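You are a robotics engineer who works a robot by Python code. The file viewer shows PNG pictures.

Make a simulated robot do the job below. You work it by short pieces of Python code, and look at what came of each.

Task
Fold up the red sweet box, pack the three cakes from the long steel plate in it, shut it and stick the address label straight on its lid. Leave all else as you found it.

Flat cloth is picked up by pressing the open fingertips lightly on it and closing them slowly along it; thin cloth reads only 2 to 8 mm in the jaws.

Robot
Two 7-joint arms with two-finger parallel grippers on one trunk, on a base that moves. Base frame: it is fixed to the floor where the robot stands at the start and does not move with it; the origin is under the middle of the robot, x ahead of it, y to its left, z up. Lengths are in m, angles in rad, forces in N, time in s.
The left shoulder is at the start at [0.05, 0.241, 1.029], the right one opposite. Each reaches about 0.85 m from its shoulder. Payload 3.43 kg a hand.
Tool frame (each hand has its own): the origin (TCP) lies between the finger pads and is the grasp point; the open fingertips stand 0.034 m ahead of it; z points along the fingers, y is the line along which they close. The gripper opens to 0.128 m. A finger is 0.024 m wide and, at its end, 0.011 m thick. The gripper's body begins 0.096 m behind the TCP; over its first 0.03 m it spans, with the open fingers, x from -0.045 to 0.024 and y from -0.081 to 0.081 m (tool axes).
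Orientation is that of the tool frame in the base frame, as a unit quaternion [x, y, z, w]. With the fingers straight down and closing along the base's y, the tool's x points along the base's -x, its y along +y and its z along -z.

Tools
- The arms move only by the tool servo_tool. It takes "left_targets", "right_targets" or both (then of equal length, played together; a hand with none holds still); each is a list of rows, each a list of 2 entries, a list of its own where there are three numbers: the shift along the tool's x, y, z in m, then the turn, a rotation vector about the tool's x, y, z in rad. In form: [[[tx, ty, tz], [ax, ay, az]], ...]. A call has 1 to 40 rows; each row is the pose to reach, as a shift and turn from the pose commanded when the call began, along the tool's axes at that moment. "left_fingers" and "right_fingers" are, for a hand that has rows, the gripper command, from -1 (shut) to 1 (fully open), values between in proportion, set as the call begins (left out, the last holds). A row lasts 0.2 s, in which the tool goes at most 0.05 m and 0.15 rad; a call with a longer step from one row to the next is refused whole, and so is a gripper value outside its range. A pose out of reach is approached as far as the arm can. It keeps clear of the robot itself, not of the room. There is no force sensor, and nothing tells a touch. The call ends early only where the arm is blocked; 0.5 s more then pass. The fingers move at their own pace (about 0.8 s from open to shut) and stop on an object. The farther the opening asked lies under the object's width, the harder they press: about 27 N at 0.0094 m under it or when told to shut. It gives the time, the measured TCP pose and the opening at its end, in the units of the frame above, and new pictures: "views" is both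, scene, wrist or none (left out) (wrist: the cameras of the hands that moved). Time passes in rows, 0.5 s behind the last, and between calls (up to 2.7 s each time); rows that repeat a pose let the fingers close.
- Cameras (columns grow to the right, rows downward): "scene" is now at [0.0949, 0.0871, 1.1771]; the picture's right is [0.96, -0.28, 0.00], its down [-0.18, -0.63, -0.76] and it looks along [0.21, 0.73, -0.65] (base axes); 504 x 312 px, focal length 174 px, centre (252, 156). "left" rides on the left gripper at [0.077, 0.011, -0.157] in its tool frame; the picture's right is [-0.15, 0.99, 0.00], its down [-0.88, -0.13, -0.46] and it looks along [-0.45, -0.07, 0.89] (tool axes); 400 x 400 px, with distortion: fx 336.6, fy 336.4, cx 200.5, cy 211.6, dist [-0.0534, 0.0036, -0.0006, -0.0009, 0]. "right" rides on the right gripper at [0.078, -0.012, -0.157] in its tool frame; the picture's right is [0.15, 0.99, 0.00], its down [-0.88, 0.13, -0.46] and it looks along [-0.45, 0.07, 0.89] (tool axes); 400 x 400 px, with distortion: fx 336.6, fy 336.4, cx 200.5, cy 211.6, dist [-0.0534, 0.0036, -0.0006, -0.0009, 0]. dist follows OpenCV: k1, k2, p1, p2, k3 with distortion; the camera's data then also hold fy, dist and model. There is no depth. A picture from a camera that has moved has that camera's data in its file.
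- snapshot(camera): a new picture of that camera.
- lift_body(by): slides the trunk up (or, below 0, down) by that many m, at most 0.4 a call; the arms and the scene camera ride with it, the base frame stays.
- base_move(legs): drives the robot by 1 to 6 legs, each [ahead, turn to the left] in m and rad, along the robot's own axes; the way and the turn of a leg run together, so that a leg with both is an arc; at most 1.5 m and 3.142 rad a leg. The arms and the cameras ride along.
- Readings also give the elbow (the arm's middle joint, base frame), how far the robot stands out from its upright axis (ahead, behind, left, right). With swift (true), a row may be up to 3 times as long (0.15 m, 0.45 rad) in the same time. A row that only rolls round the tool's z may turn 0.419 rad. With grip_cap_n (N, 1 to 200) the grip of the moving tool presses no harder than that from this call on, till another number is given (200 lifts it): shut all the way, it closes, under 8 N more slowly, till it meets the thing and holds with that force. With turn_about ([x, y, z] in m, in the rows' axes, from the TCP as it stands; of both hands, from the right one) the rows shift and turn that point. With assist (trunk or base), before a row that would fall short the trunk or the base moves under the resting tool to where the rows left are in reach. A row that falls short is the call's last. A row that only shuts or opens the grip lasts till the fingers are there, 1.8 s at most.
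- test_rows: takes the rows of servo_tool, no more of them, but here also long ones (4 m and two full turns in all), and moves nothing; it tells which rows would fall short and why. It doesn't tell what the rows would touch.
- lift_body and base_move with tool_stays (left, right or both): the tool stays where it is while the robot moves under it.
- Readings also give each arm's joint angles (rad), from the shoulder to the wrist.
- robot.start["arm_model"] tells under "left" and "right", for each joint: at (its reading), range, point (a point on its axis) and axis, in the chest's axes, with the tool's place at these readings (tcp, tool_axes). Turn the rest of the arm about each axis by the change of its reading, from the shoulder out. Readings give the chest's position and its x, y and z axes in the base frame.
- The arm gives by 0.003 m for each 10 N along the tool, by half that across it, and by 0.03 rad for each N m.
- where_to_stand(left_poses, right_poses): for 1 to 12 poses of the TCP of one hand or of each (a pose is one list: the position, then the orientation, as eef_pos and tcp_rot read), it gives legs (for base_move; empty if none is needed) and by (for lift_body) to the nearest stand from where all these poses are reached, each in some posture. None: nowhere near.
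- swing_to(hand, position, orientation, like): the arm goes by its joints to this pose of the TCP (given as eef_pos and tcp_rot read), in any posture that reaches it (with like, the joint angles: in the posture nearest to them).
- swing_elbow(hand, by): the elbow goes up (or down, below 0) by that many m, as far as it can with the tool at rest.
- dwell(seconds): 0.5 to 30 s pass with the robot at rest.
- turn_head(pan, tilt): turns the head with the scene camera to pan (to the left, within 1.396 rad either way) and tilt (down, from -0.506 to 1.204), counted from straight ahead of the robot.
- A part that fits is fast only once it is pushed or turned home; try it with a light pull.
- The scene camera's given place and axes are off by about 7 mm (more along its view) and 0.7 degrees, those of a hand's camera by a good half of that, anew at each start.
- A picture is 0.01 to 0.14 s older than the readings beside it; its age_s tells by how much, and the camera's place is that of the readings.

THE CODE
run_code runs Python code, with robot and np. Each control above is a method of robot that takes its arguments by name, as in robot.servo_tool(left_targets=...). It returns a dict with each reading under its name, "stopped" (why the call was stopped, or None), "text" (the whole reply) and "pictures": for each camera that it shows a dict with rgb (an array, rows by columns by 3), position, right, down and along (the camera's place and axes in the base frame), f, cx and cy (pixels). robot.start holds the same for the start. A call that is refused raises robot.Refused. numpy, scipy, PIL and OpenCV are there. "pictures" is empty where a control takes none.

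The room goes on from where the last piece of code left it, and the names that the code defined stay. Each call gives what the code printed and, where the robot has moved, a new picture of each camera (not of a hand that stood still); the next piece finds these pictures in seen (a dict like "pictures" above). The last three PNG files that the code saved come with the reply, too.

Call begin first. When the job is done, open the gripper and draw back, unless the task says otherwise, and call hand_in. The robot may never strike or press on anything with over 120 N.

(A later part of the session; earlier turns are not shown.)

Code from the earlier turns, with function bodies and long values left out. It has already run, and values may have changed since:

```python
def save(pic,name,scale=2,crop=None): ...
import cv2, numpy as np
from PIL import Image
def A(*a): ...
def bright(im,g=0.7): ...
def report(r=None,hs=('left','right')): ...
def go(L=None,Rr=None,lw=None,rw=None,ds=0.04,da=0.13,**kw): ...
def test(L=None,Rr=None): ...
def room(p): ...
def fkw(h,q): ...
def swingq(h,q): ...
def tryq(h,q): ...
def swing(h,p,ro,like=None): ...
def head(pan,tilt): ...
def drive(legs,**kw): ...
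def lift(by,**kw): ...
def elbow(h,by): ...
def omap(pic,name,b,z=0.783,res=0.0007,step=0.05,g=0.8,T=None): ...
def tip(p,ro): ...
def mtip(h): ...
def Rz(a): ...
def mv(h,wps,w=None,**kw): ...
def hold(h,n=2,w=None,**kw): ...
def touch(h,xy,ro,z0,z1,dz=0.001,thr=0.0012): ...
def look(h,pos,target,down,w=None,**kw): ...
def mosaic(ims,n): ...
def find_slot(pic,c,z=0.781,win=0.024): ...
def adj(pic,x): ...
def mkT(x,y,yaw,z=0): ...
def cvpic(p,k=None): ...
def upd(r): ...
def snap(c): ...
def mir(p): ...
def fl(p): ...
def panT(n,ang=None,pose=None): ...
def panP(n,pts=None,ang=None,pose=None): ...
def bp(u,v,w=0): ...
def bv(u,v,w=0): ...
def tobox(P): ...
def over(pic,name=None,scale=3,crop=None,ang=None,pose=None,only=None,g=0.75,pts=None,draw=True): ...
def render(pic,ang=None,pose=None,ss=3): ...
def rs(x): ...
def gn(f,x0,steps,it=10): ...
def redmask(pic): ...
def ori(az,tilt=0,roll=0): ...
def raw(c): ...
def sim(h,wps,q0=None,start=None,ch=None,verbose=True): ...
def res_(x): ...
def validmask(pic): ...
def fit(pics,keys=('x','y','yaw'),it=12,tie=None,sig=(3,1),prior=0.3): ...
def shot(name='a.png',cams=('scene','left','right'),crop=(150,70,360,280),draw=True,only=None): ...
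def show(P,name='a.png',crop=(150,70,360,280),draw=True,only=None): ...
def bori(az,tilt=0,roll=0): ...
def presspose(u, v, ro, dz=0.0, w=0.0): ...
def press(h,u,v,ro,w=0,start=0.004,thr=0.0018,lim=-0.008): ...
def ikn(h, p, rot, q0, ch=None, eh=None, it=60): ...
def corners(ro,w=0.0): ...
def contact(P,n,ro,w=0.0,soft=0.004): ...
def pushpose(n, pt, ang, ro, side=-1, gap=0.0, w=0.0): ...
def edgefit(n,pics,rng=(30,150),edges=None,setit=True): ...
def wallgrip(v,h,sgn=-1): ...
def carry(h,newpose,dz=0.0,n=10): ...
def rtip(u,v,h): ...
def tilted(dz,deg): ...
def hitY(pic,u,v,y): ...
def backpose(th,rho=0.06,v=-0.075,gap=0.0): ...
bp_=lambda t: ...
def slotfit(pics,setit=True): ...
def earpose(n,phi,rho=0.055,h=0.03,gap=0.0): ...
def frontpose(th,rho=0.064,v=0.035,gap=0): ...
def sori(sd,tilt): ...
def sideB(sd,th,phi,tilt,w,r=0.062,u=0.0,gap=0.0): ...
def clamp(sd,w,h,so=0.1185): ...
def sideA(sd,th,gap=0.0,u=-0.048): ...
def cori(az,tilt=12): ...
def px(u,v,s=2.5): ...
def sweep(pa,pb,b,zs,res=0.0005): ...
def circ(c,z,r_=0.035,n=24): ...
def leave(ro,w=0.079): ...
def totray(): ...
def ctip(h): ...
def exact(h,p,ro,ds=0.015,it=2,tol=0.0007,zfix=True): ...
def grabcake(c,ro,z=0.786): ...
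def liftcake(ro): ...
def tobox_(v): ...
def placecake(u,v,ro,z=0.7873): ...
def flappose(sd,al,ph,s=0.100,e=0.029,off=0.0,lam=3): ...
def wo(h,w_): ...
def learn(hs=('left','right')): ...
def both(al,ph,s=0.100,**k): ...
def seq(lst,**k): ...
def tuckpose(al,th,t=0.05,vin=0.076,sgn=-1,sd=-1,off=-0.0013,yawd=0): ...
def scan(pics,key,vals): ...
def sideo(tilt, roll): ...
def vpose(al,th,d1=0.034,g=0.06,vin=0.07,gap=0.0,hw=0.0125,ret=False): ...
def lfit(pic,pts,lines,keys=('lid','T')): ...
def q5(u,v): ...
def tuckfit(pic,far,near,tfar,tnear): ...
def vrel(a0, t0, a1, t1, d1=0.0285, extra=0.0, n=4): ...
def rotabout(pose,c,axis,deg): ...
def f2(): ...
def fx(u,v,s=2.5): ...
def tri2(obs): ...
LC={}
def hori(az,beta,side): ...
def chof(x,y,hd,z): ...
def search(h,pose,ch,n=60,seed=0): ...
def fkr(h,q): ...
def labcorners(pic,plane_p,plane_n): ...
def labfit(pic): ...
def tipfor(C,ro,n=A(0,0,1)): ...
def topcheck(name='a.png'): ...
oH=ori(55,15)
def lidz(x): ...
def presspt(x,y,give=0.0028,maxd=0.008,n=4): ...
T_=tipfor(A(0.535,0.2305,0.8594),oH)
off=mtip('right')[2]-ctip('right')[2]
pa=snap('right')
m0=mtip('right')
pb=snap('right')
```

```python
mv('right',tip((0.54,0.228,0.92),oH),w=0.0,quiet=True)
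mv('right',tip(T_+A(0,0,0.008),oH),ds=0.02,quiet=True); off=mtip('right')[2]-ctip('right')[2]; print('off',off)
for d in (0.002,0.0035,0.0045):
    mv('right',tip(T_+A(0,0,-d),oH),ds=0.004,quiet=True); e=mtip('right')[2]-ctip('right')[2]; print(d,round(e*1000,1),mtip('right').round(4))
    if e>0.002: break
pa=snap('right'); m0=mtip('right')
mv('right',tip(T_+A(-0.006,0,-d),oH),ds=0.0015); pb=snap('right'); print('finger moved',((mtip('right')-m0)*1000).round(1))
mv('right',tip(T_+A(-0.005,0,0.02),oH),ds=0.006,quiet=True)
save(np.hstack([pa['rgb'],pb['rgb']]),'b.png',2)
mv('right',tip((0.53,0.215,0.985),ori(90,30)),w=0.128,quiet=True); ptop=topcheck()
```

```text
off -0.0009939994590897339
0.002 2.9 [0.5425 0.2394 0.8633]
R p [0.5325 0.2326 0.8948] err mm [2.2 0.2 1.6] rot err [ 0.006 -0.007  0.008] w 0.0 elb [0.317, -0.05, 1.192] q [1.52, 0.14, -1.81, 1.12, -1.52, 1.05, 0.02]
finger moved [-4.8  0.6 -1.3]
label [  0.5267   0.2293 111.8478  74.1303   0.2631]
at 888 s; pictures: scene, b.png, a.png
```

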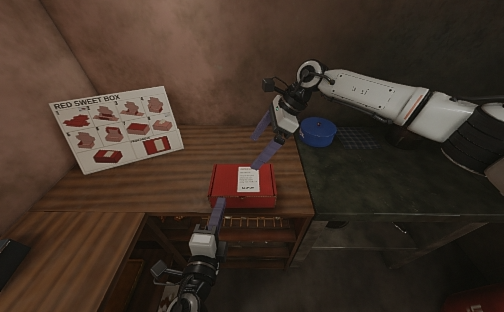

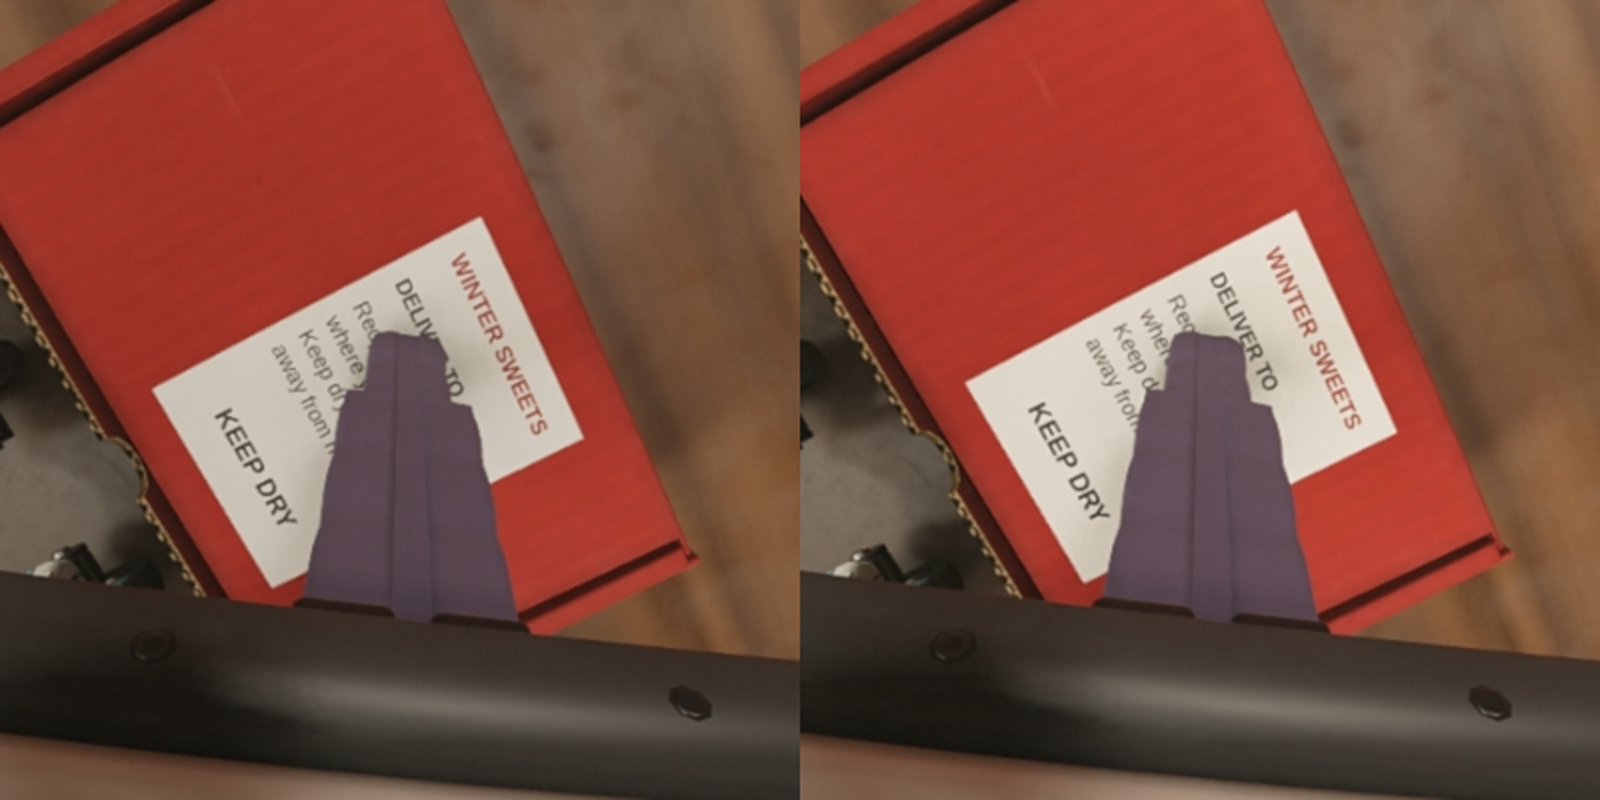

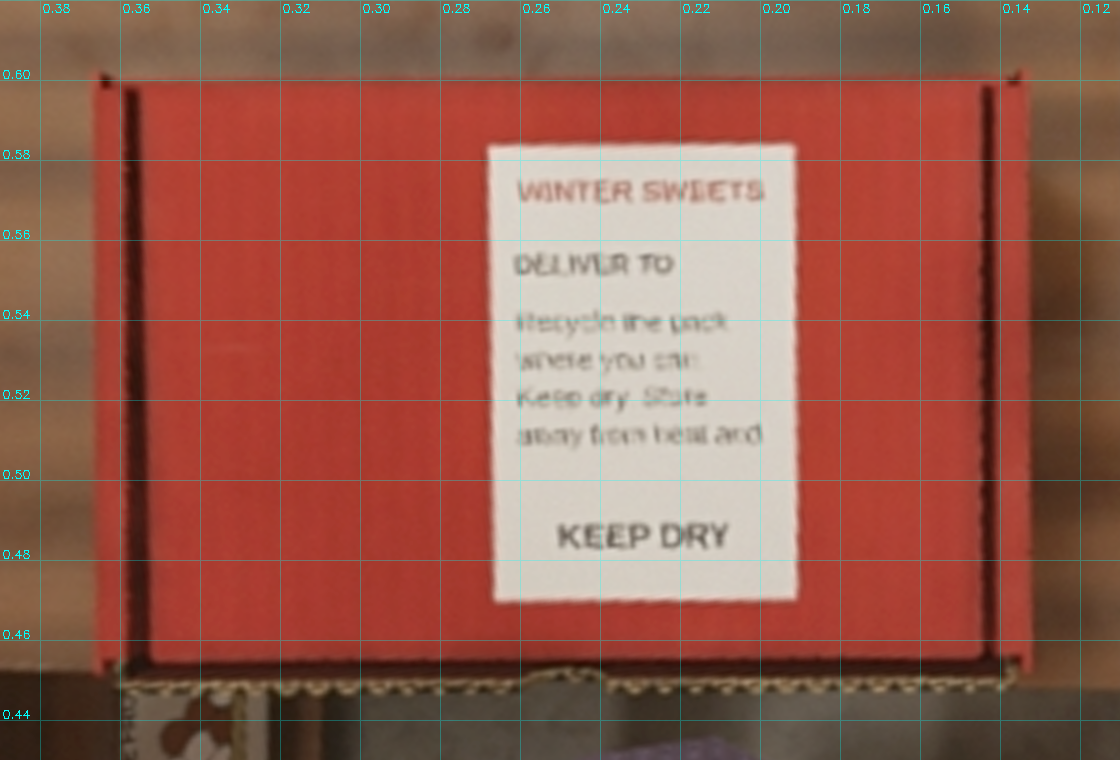

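```python
mv('right',tip((0.535,0.228,0.92),oH),w=0.0,quiet=True)
for x,y in ((0.528,0.2305),(0.570,0.255),(0.486,0.2545),(0.486,0.206),(0.570,0.2065),(0.528,0.2305)):
    zs_=0.8590+(x-0.528)*0.025; T_=tipfor(A(x,y,zs_),oH)
    mv('right',tip(T_+A(0,0,0.010),oH),ds=0.025,quiet=True)
    mv('right',tip(T_+A(0,0,-0.0042),oH),ds=0.004,quiet=True); hold('right',6,quiet=True)
    print((x,y),((mtip('right')-ctip('right'))*1000).round(1))
    mv('right',tip(T_+A(0,0,0.012),oH),ds=0.006,quiet=True)
mv('right',tip((0.53,0.215,0.985),ori(90,30)),w=0.128,quiet=True); ptop=topcheck()
save(bright(snap('left')['rgb']),'b.png',2)
```

```text
(0.528, 0.2305) [1.  0.  3.6]
(0.57, 0.255) [1.  0.6 4.5]
(0.486, 0.2545) [0.3 0.2 3.2]
(0.486, 0.206) [ 0.9 -0.9  3.1]
(0.57, 0.2065) [ 0.3 -1.1  4.4]
(0.528, 0.2305) [ 0.1 -0.5  3.7]
label [  0.5275   0.2302 111.4542  73.8637   0.5777]
at 918 s; pictures: scene, a.png, b.png
```

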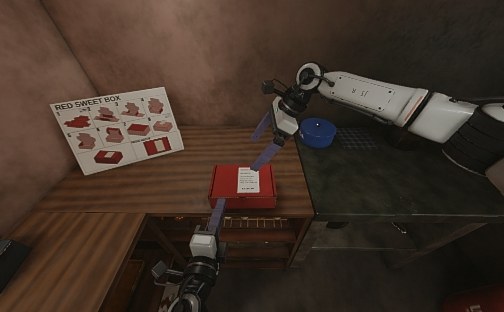

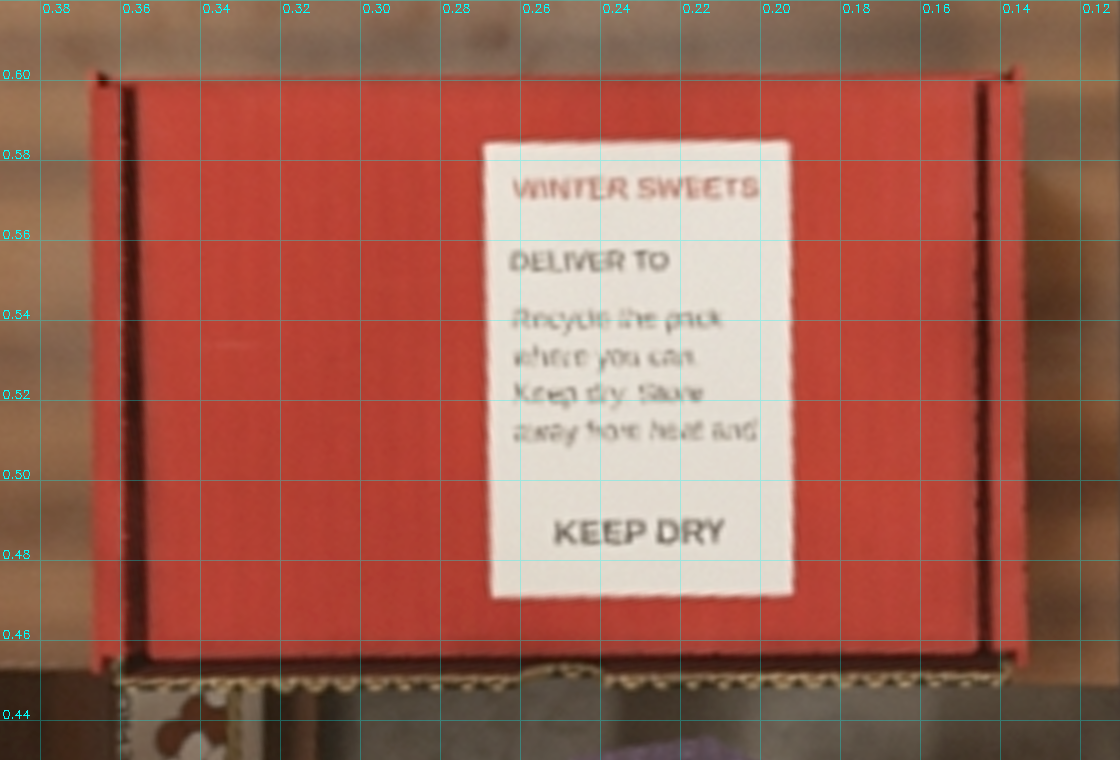

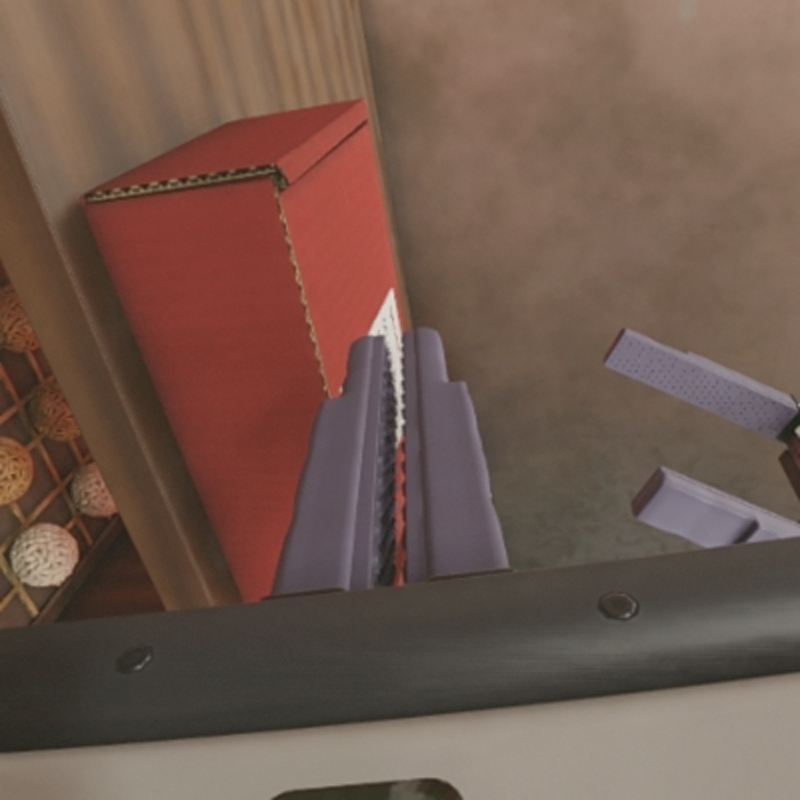

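```python
go(L=[tip((0.41,0.38,0.99),hori(0,10,1))],Rr=[tip((0.45,0.02,1.03),ori(90,30))],lw=0.128,rw=0.128)
drive([[-0.12,0]])
r=upd(robot.dwell(seconds=20))
pA=head(0.0,0.65); pB=head(0.95,0.6); pC=head(-0.6,0.6); pD=head(0.1,0.7)
save(bright(pA['rgb'],0.85),'a.png',2.5); save(bright(pB['rgb'],0.85),'b.png',2.5)
# compare with early pictures: project known start positions
im=over(pB,None,2.5,draw=False,pts=[LC['dFL'],LC['dFR'],LC['dNR'],LC['dNL'],(0.79,0.567,0.779),(0.635,0.9,0.779),(-0.053,0.99,0.79),(0.091,0.99,0.79)],g=0.85); Image.fromarray(im).save('b.png')
im=over(pC,None,2.5,draw=False,pts=circ((0.895,-0.125),0.78,0.09),g=0.85); Image.fromarray(im).save('c.png')
report()
```

```text
L p [0.3797 0.3804 0.9948] err mm [ 3.2  0.4 -1.1] rot err [-0.003  0.001 -0.001] w 0.128 elb [0.029, 0.651, 0.974] q [0.05, 0.73, -0.94, 2.47, -0.83, -1.25, -0.34]
R p [0.4494 0.0011 1.0584] err mm [-0.6 -1.9 -1. ] rot err [ 0.004 -0.004  0.001] w 0.1279 elb [0.197, -0.275, 1.226] q [1.62, 1.0, -1.48, 1.61, -1.11, 1.38, -0.96]
base [-0.1644  0.217   0.008 ] None
L p [0.258  0.3807 0.9952] err mm [-0.4 -0.  -0.2] rot err [-0.001  0.001  0.001] w 0.128 elb [-0.09, 0.65, 0.975] q [0.05, 0.73, -0.94, 2.47, -0.83, -1.26, -0.34]
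R p [0.3293 0.0012 1.0584] err mm [-0.1 -0.  -0.2] rot err [0. 0. 0.] w 0.1279 elb [0.08, -0.275, 1.226] q [1.62, 0.99, -1.48, 1.61, -1.12, 1.38, -0.96]
at 947 s; pictures: scene, right, left, a.png, b.png, c.png
```

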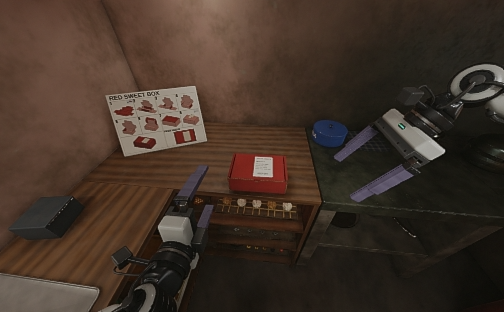

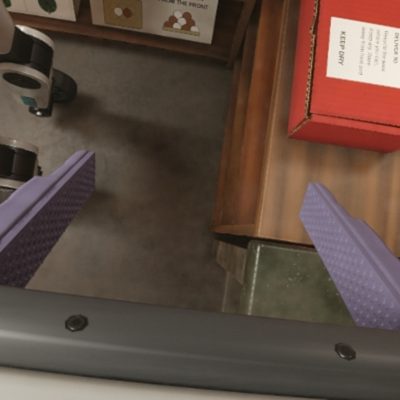

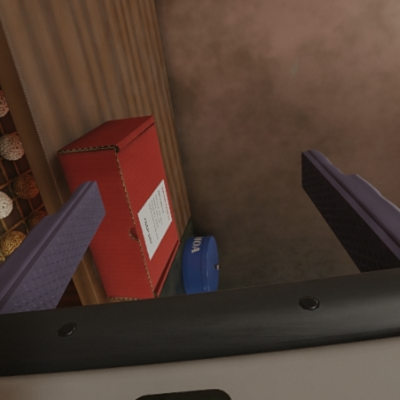

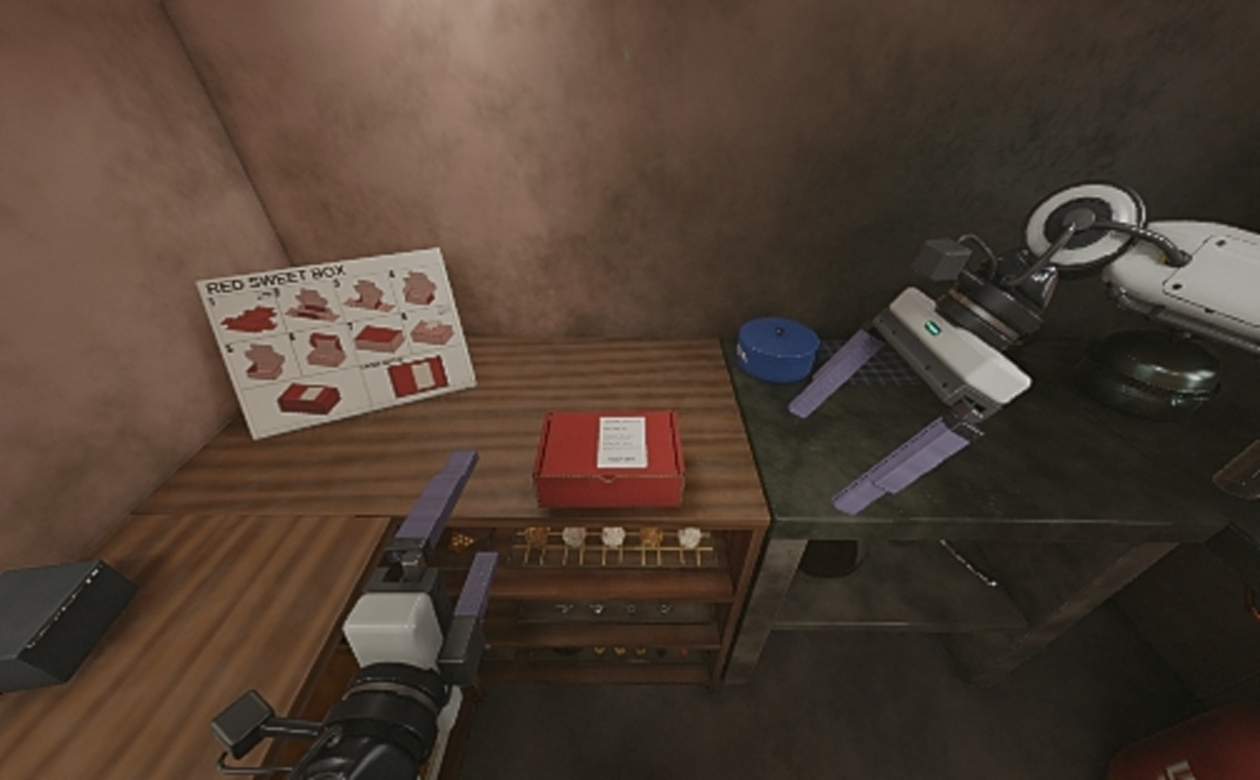

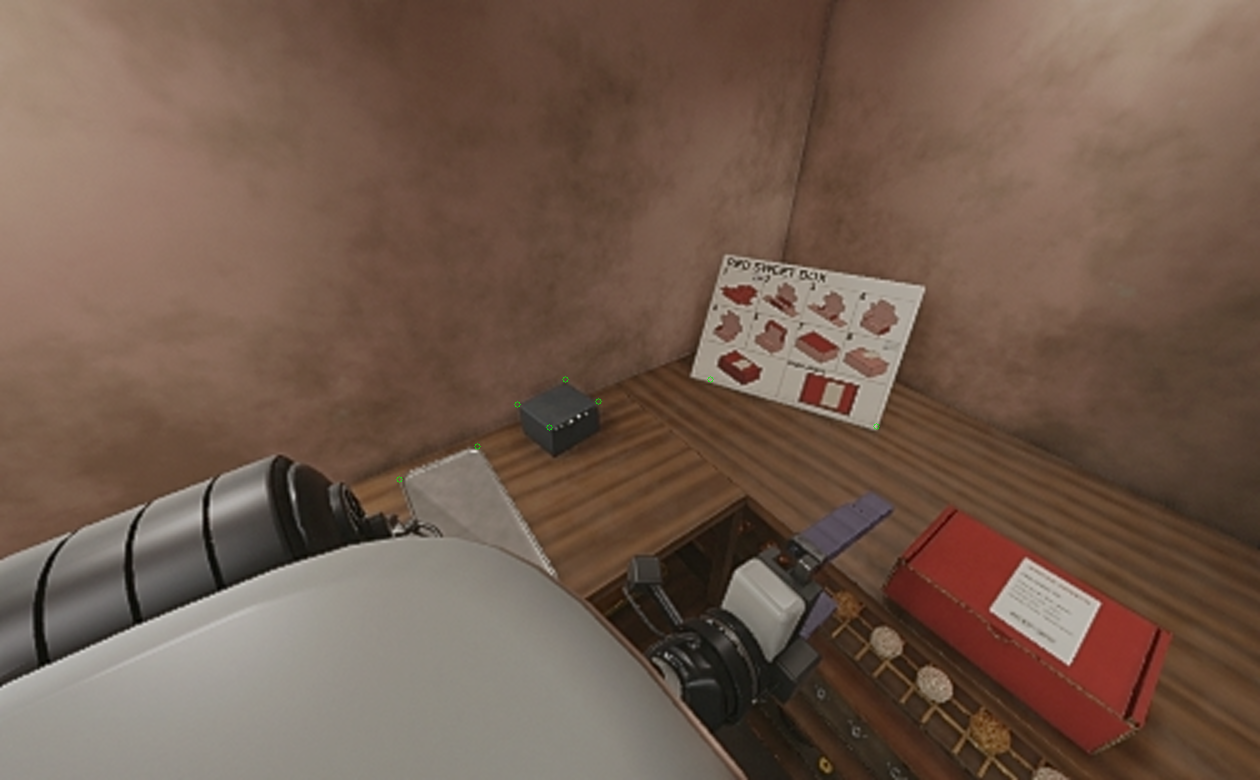

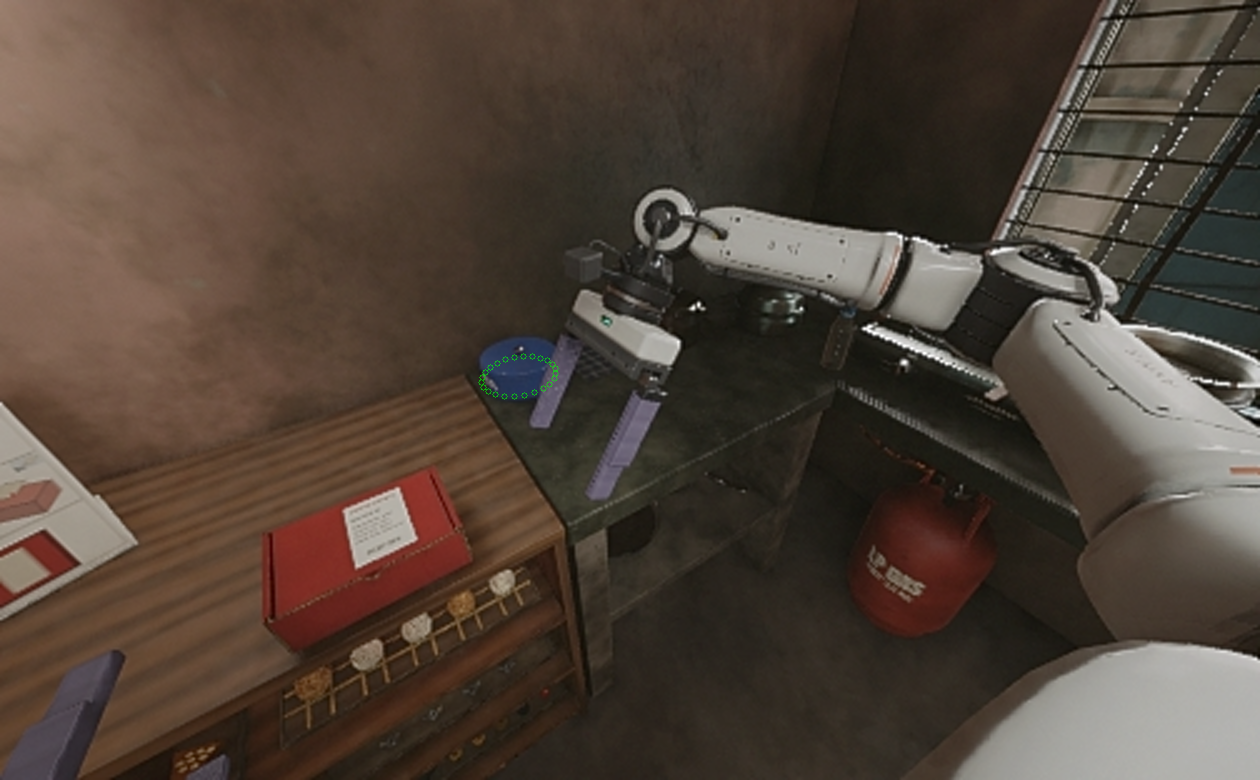

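```python
drive([[0.10,0]])
oN=hori(0,20,1)
p0=bp(-0.10,0.06,0.03)
wl=[tip(p0+A(-0.01,0.01,0.10),oN),tip(p0,oN)]
sim('left',wl+[tip(p0+A(0.085,0,0),oN)]); test(L=wl+[tip(p0+A(0.085,0,0),oN)])
mv('left',wl,w=0.0,ds=0.03)
mv('left',tip(p0+A(0.05,0,0),oN),ds=0.004)
head(0,0.75); P=shot('a.png',cams=('scene','left'),crop=(170,100,330,220),draw=False)
```

```text
base [-0.0592  0.2136  0.005 ] None
  sim l [ 0.13  0.48 -1.01  2.23 -0.72 -1.3  -0.43] err 0.0000 min|q6| 1.27 elb [0.04 0.58 0.94] wr [0.16 0.32 1.  ]
  sim l [ 0.09  0.44 -1.06  1.9  -0.9  -1.1  -0.16] err 0.0000 min|q6| 1.10 elb [0.03 0.57 0.93] wr [0.17 0.31 0.9 ]
  sim l [ 0.27  0.36 -1.    1.69 -0.75 -0.99 -0.2 ] err 0.0000 min|q6| 0.99 elb [0.08 0.55 0.93] wr [0.26 0.31 0.9 ]
every row is in reach
L p [0.3899 0.308  0.8264] err mm [-3.8 -2.3  3. ] rot err [ 0.001 -0.004  0.003] w 0.0 elb [0.021, 0.571, 0.925] q [0.08, 0.43, -1.05, 1.9, -0.91, -1.11, -0.17]
L p [0.4407 0.3099 0.8264] err mm [-3.1 -0.4  3. ] rot err [ 0.    -0.004  0.   ] w 0.0 elb [0.057, 0.56, 0.929] q [0.2, 0.4, -1.02, 1.79, -0.81, -1.04, -0.19]
at 954 s; pictures: scene, right, left, a.png
```

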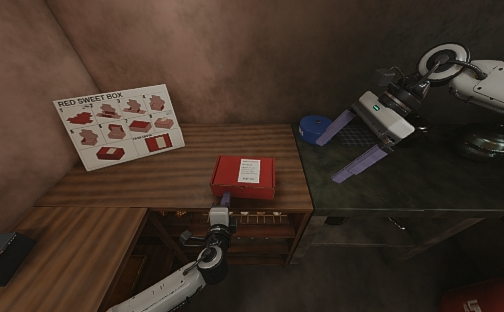

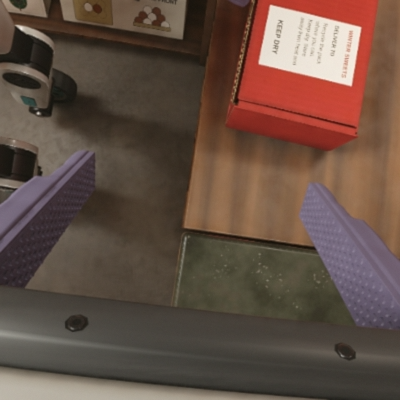

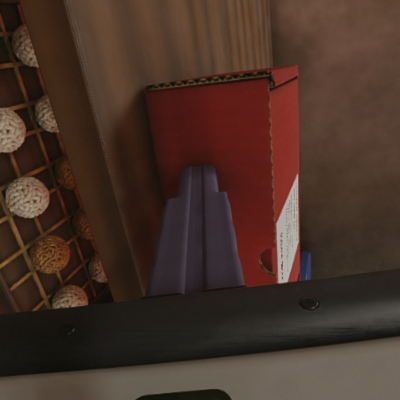

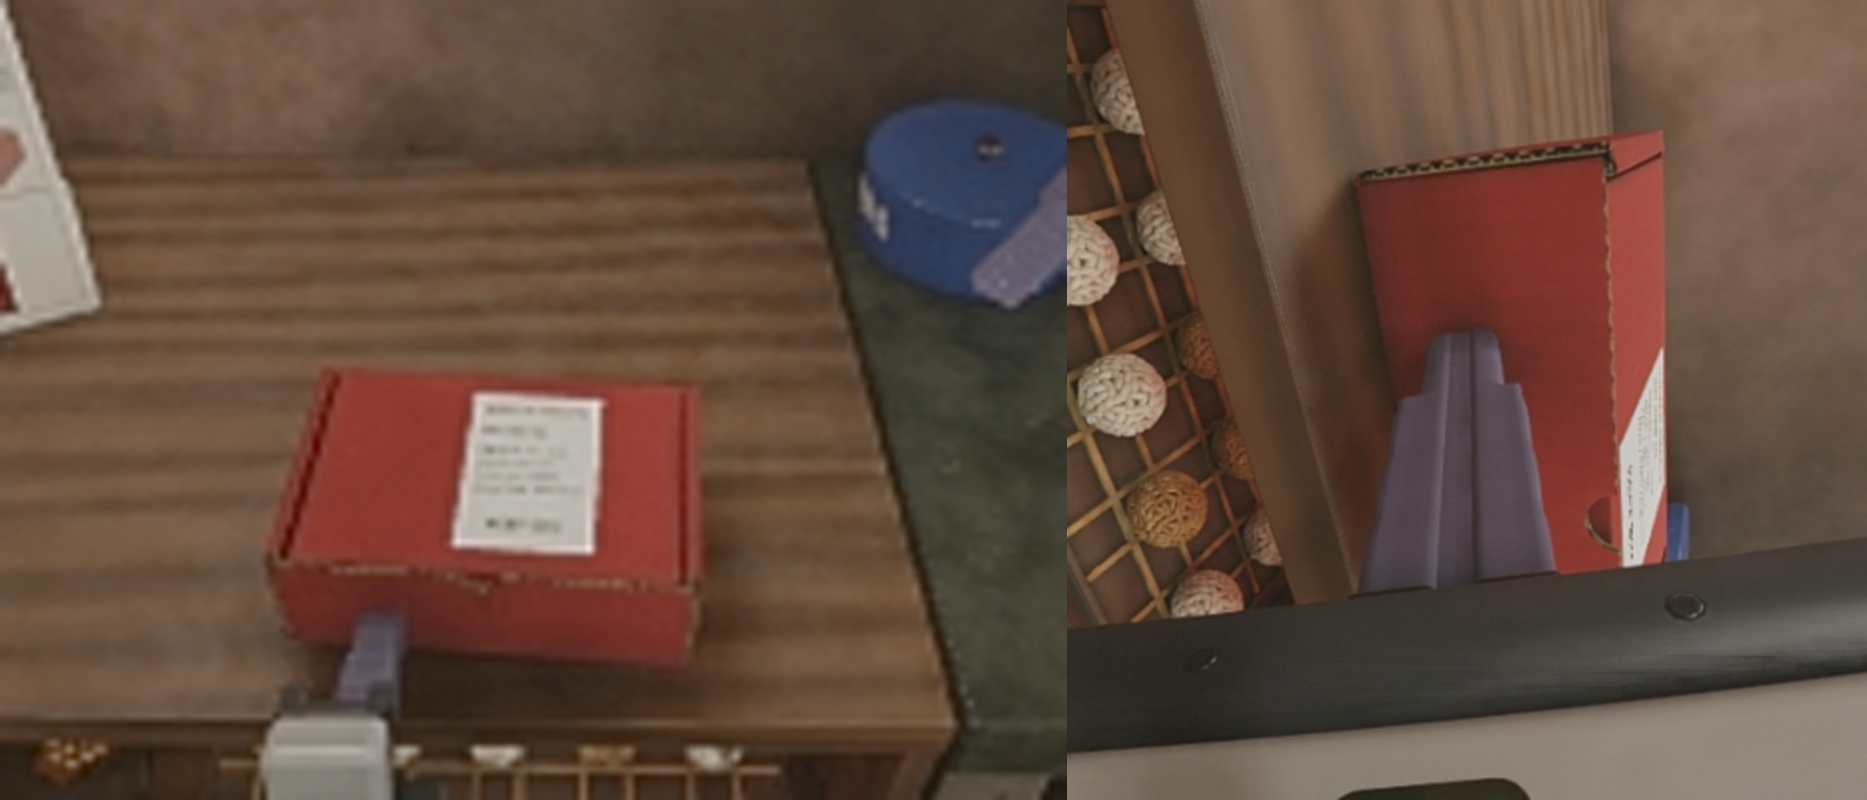

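```python
mv('left',tip(p0+A(0.085,0,0),oN),ds=0.004,quiet=True)
mv('left',[tip(p0+A(0.04,0,0.01),oN),tip(p0+A(0.0,0.03,0.13),hori(0,12,1))],ds=0.02,quiet=True)
hold('left',1,w=0.128,quiet=True)
wr=[tip((0.52,0.20,0.99),ori(85,34))]; test(Rr=wr); mv('right',wr)
pr=hold('right',1,views='wrist',quiet=True)['pictures']['right']
X,rect=labcorners(pr,A(0.56,0.22,0.8600),A(0,0,1)); print('label',np.round(rect,4))
omap(pr,'a.png',(0.43,0.70,0.08,0.40),z=0.861,res=0.0003,step=0.02,g=0.9)
```

```text
every row is in reach
R p [0.5157 0.1834 1.0204] err mm [-2.7  2.3  2.2] rot err [ 0.001 -0.004 -0.002] w 0.1279 elb [0.278, -0.147, 1.205] q [1.54, 0.47, -1.52, 1.25, -1.21, 1.15, -0.78]
label [  0.5728   0.2206  74.3095 112.4151  78.6625]
at 962 s; pictures: scene, right, left, a.png
```

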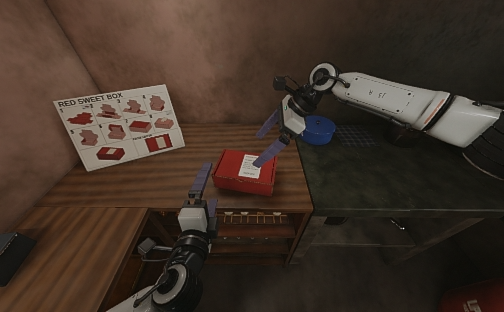

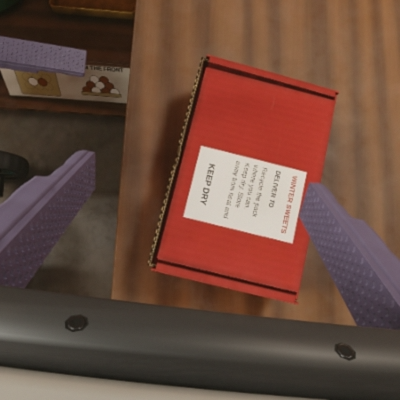

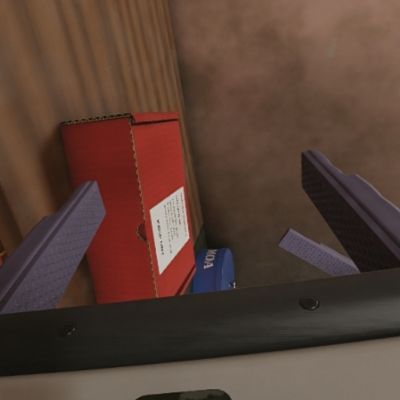

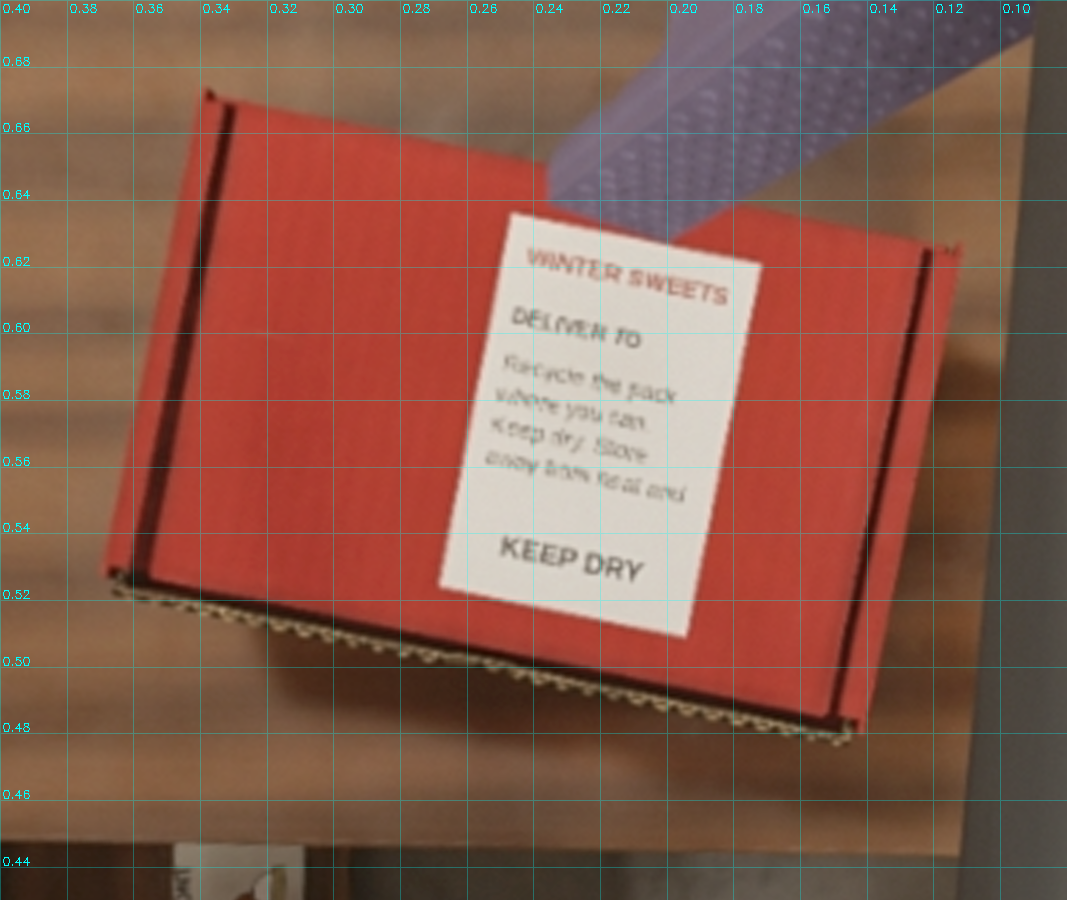

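```python
go(L=[tip((0.42,0.38,0.99),hori(0,10,1))],Rr=[tip((0.44,0.02,1.04),ori(90,30))],lw=0.128,rw=0.128,quiet=True)
drive([[-0.10,0]]); r=upd(robot.dwell(seconds=5)); pA=head(0.15,0.65)
save(bright(pA['rgb'],0.85),'a.png',2.5); save(bright(snap('left')['rgb']),'b.png',2); report()
```

```text
base [-0.1639  0.2142  0.009 ] None
L p [0.2801 0.3783 0.9993] err mm [-0.3 -0.1 -0.3] rot err [-0.001  0.001 -0.001] w 0.1279 elb [-0.075, 0.645, 0.969] q [0.12, 0.71, -0.92, 2.43, -0.75, -1.24, -0.37]
R p [0.3352 0.0043 1.0719] err mm [-0.1 -0.  -0.3] rot err [0. 0. 0.] w 0.1279 elb [0.086, -0.272, 1.23] q [1.65, 0.97, -1.48, 1.57, -1.1, 1.41, -0.96]
at 971 s; pictures: scene, right, left, a.png, b.png
```

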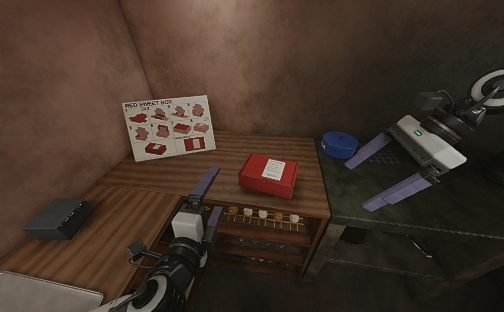

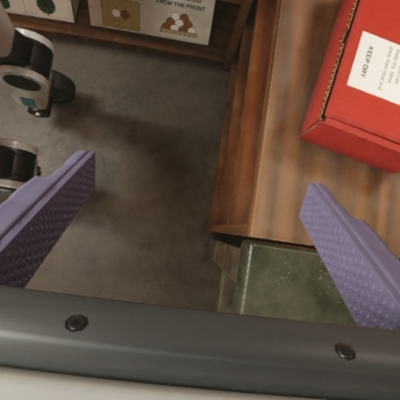

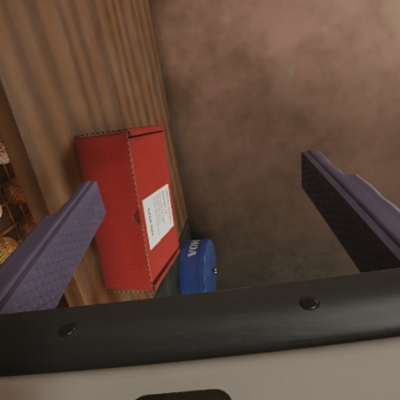

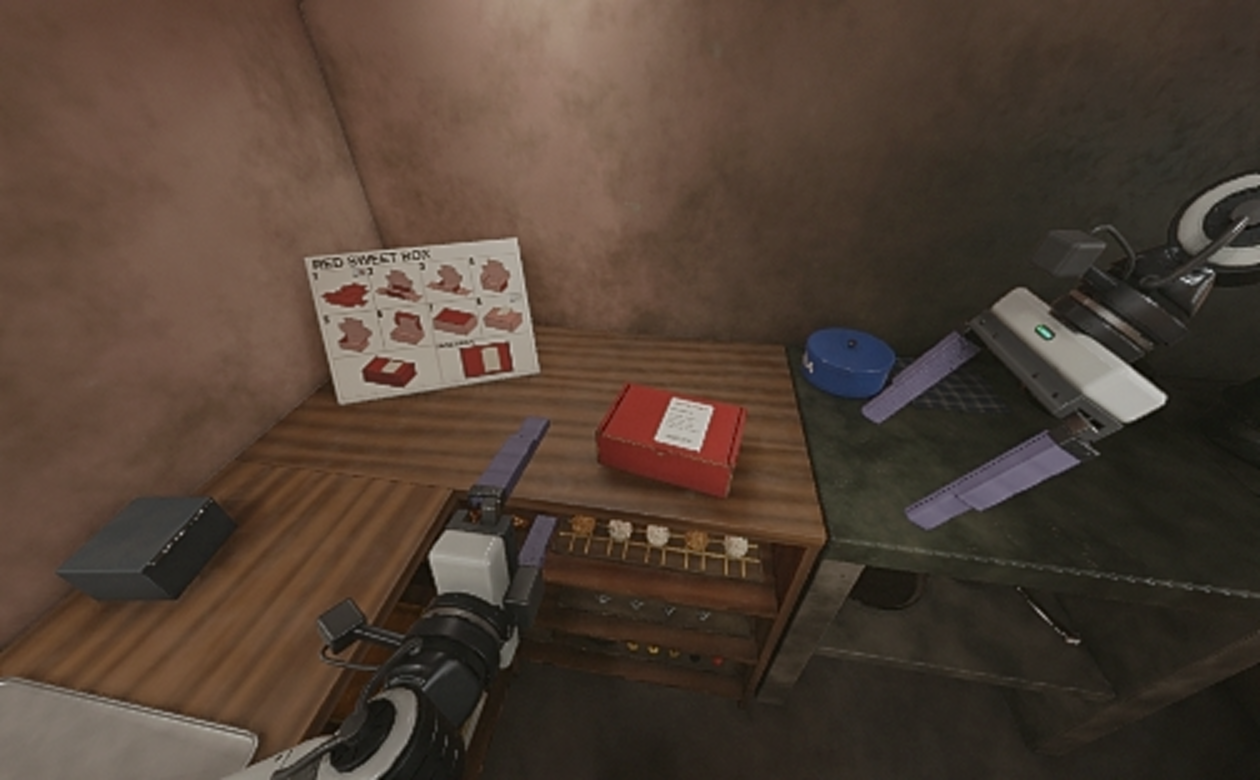

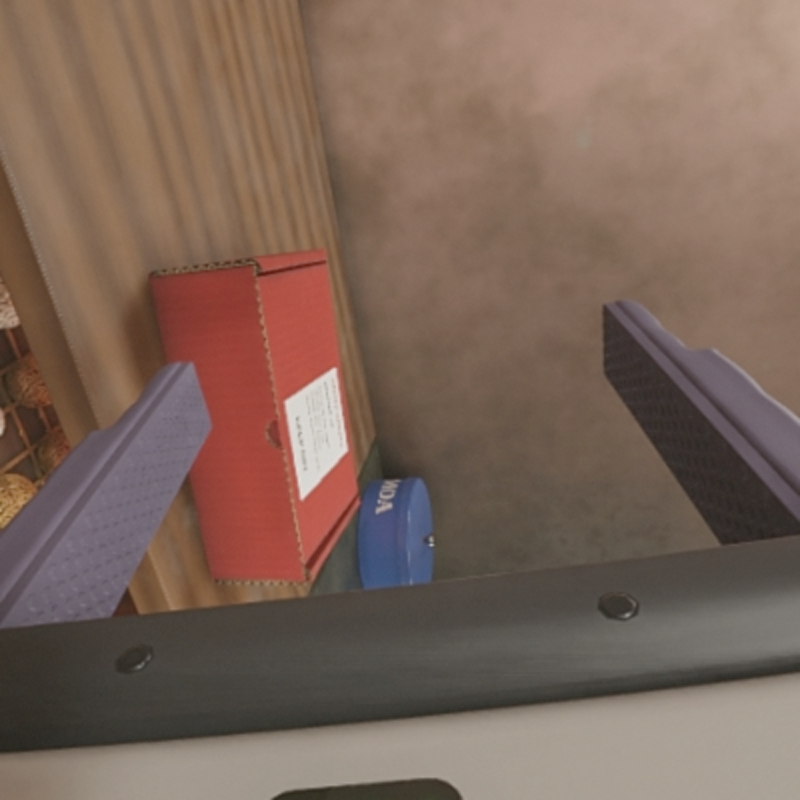

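Request:
hand_in()

```text
Handed in.
```

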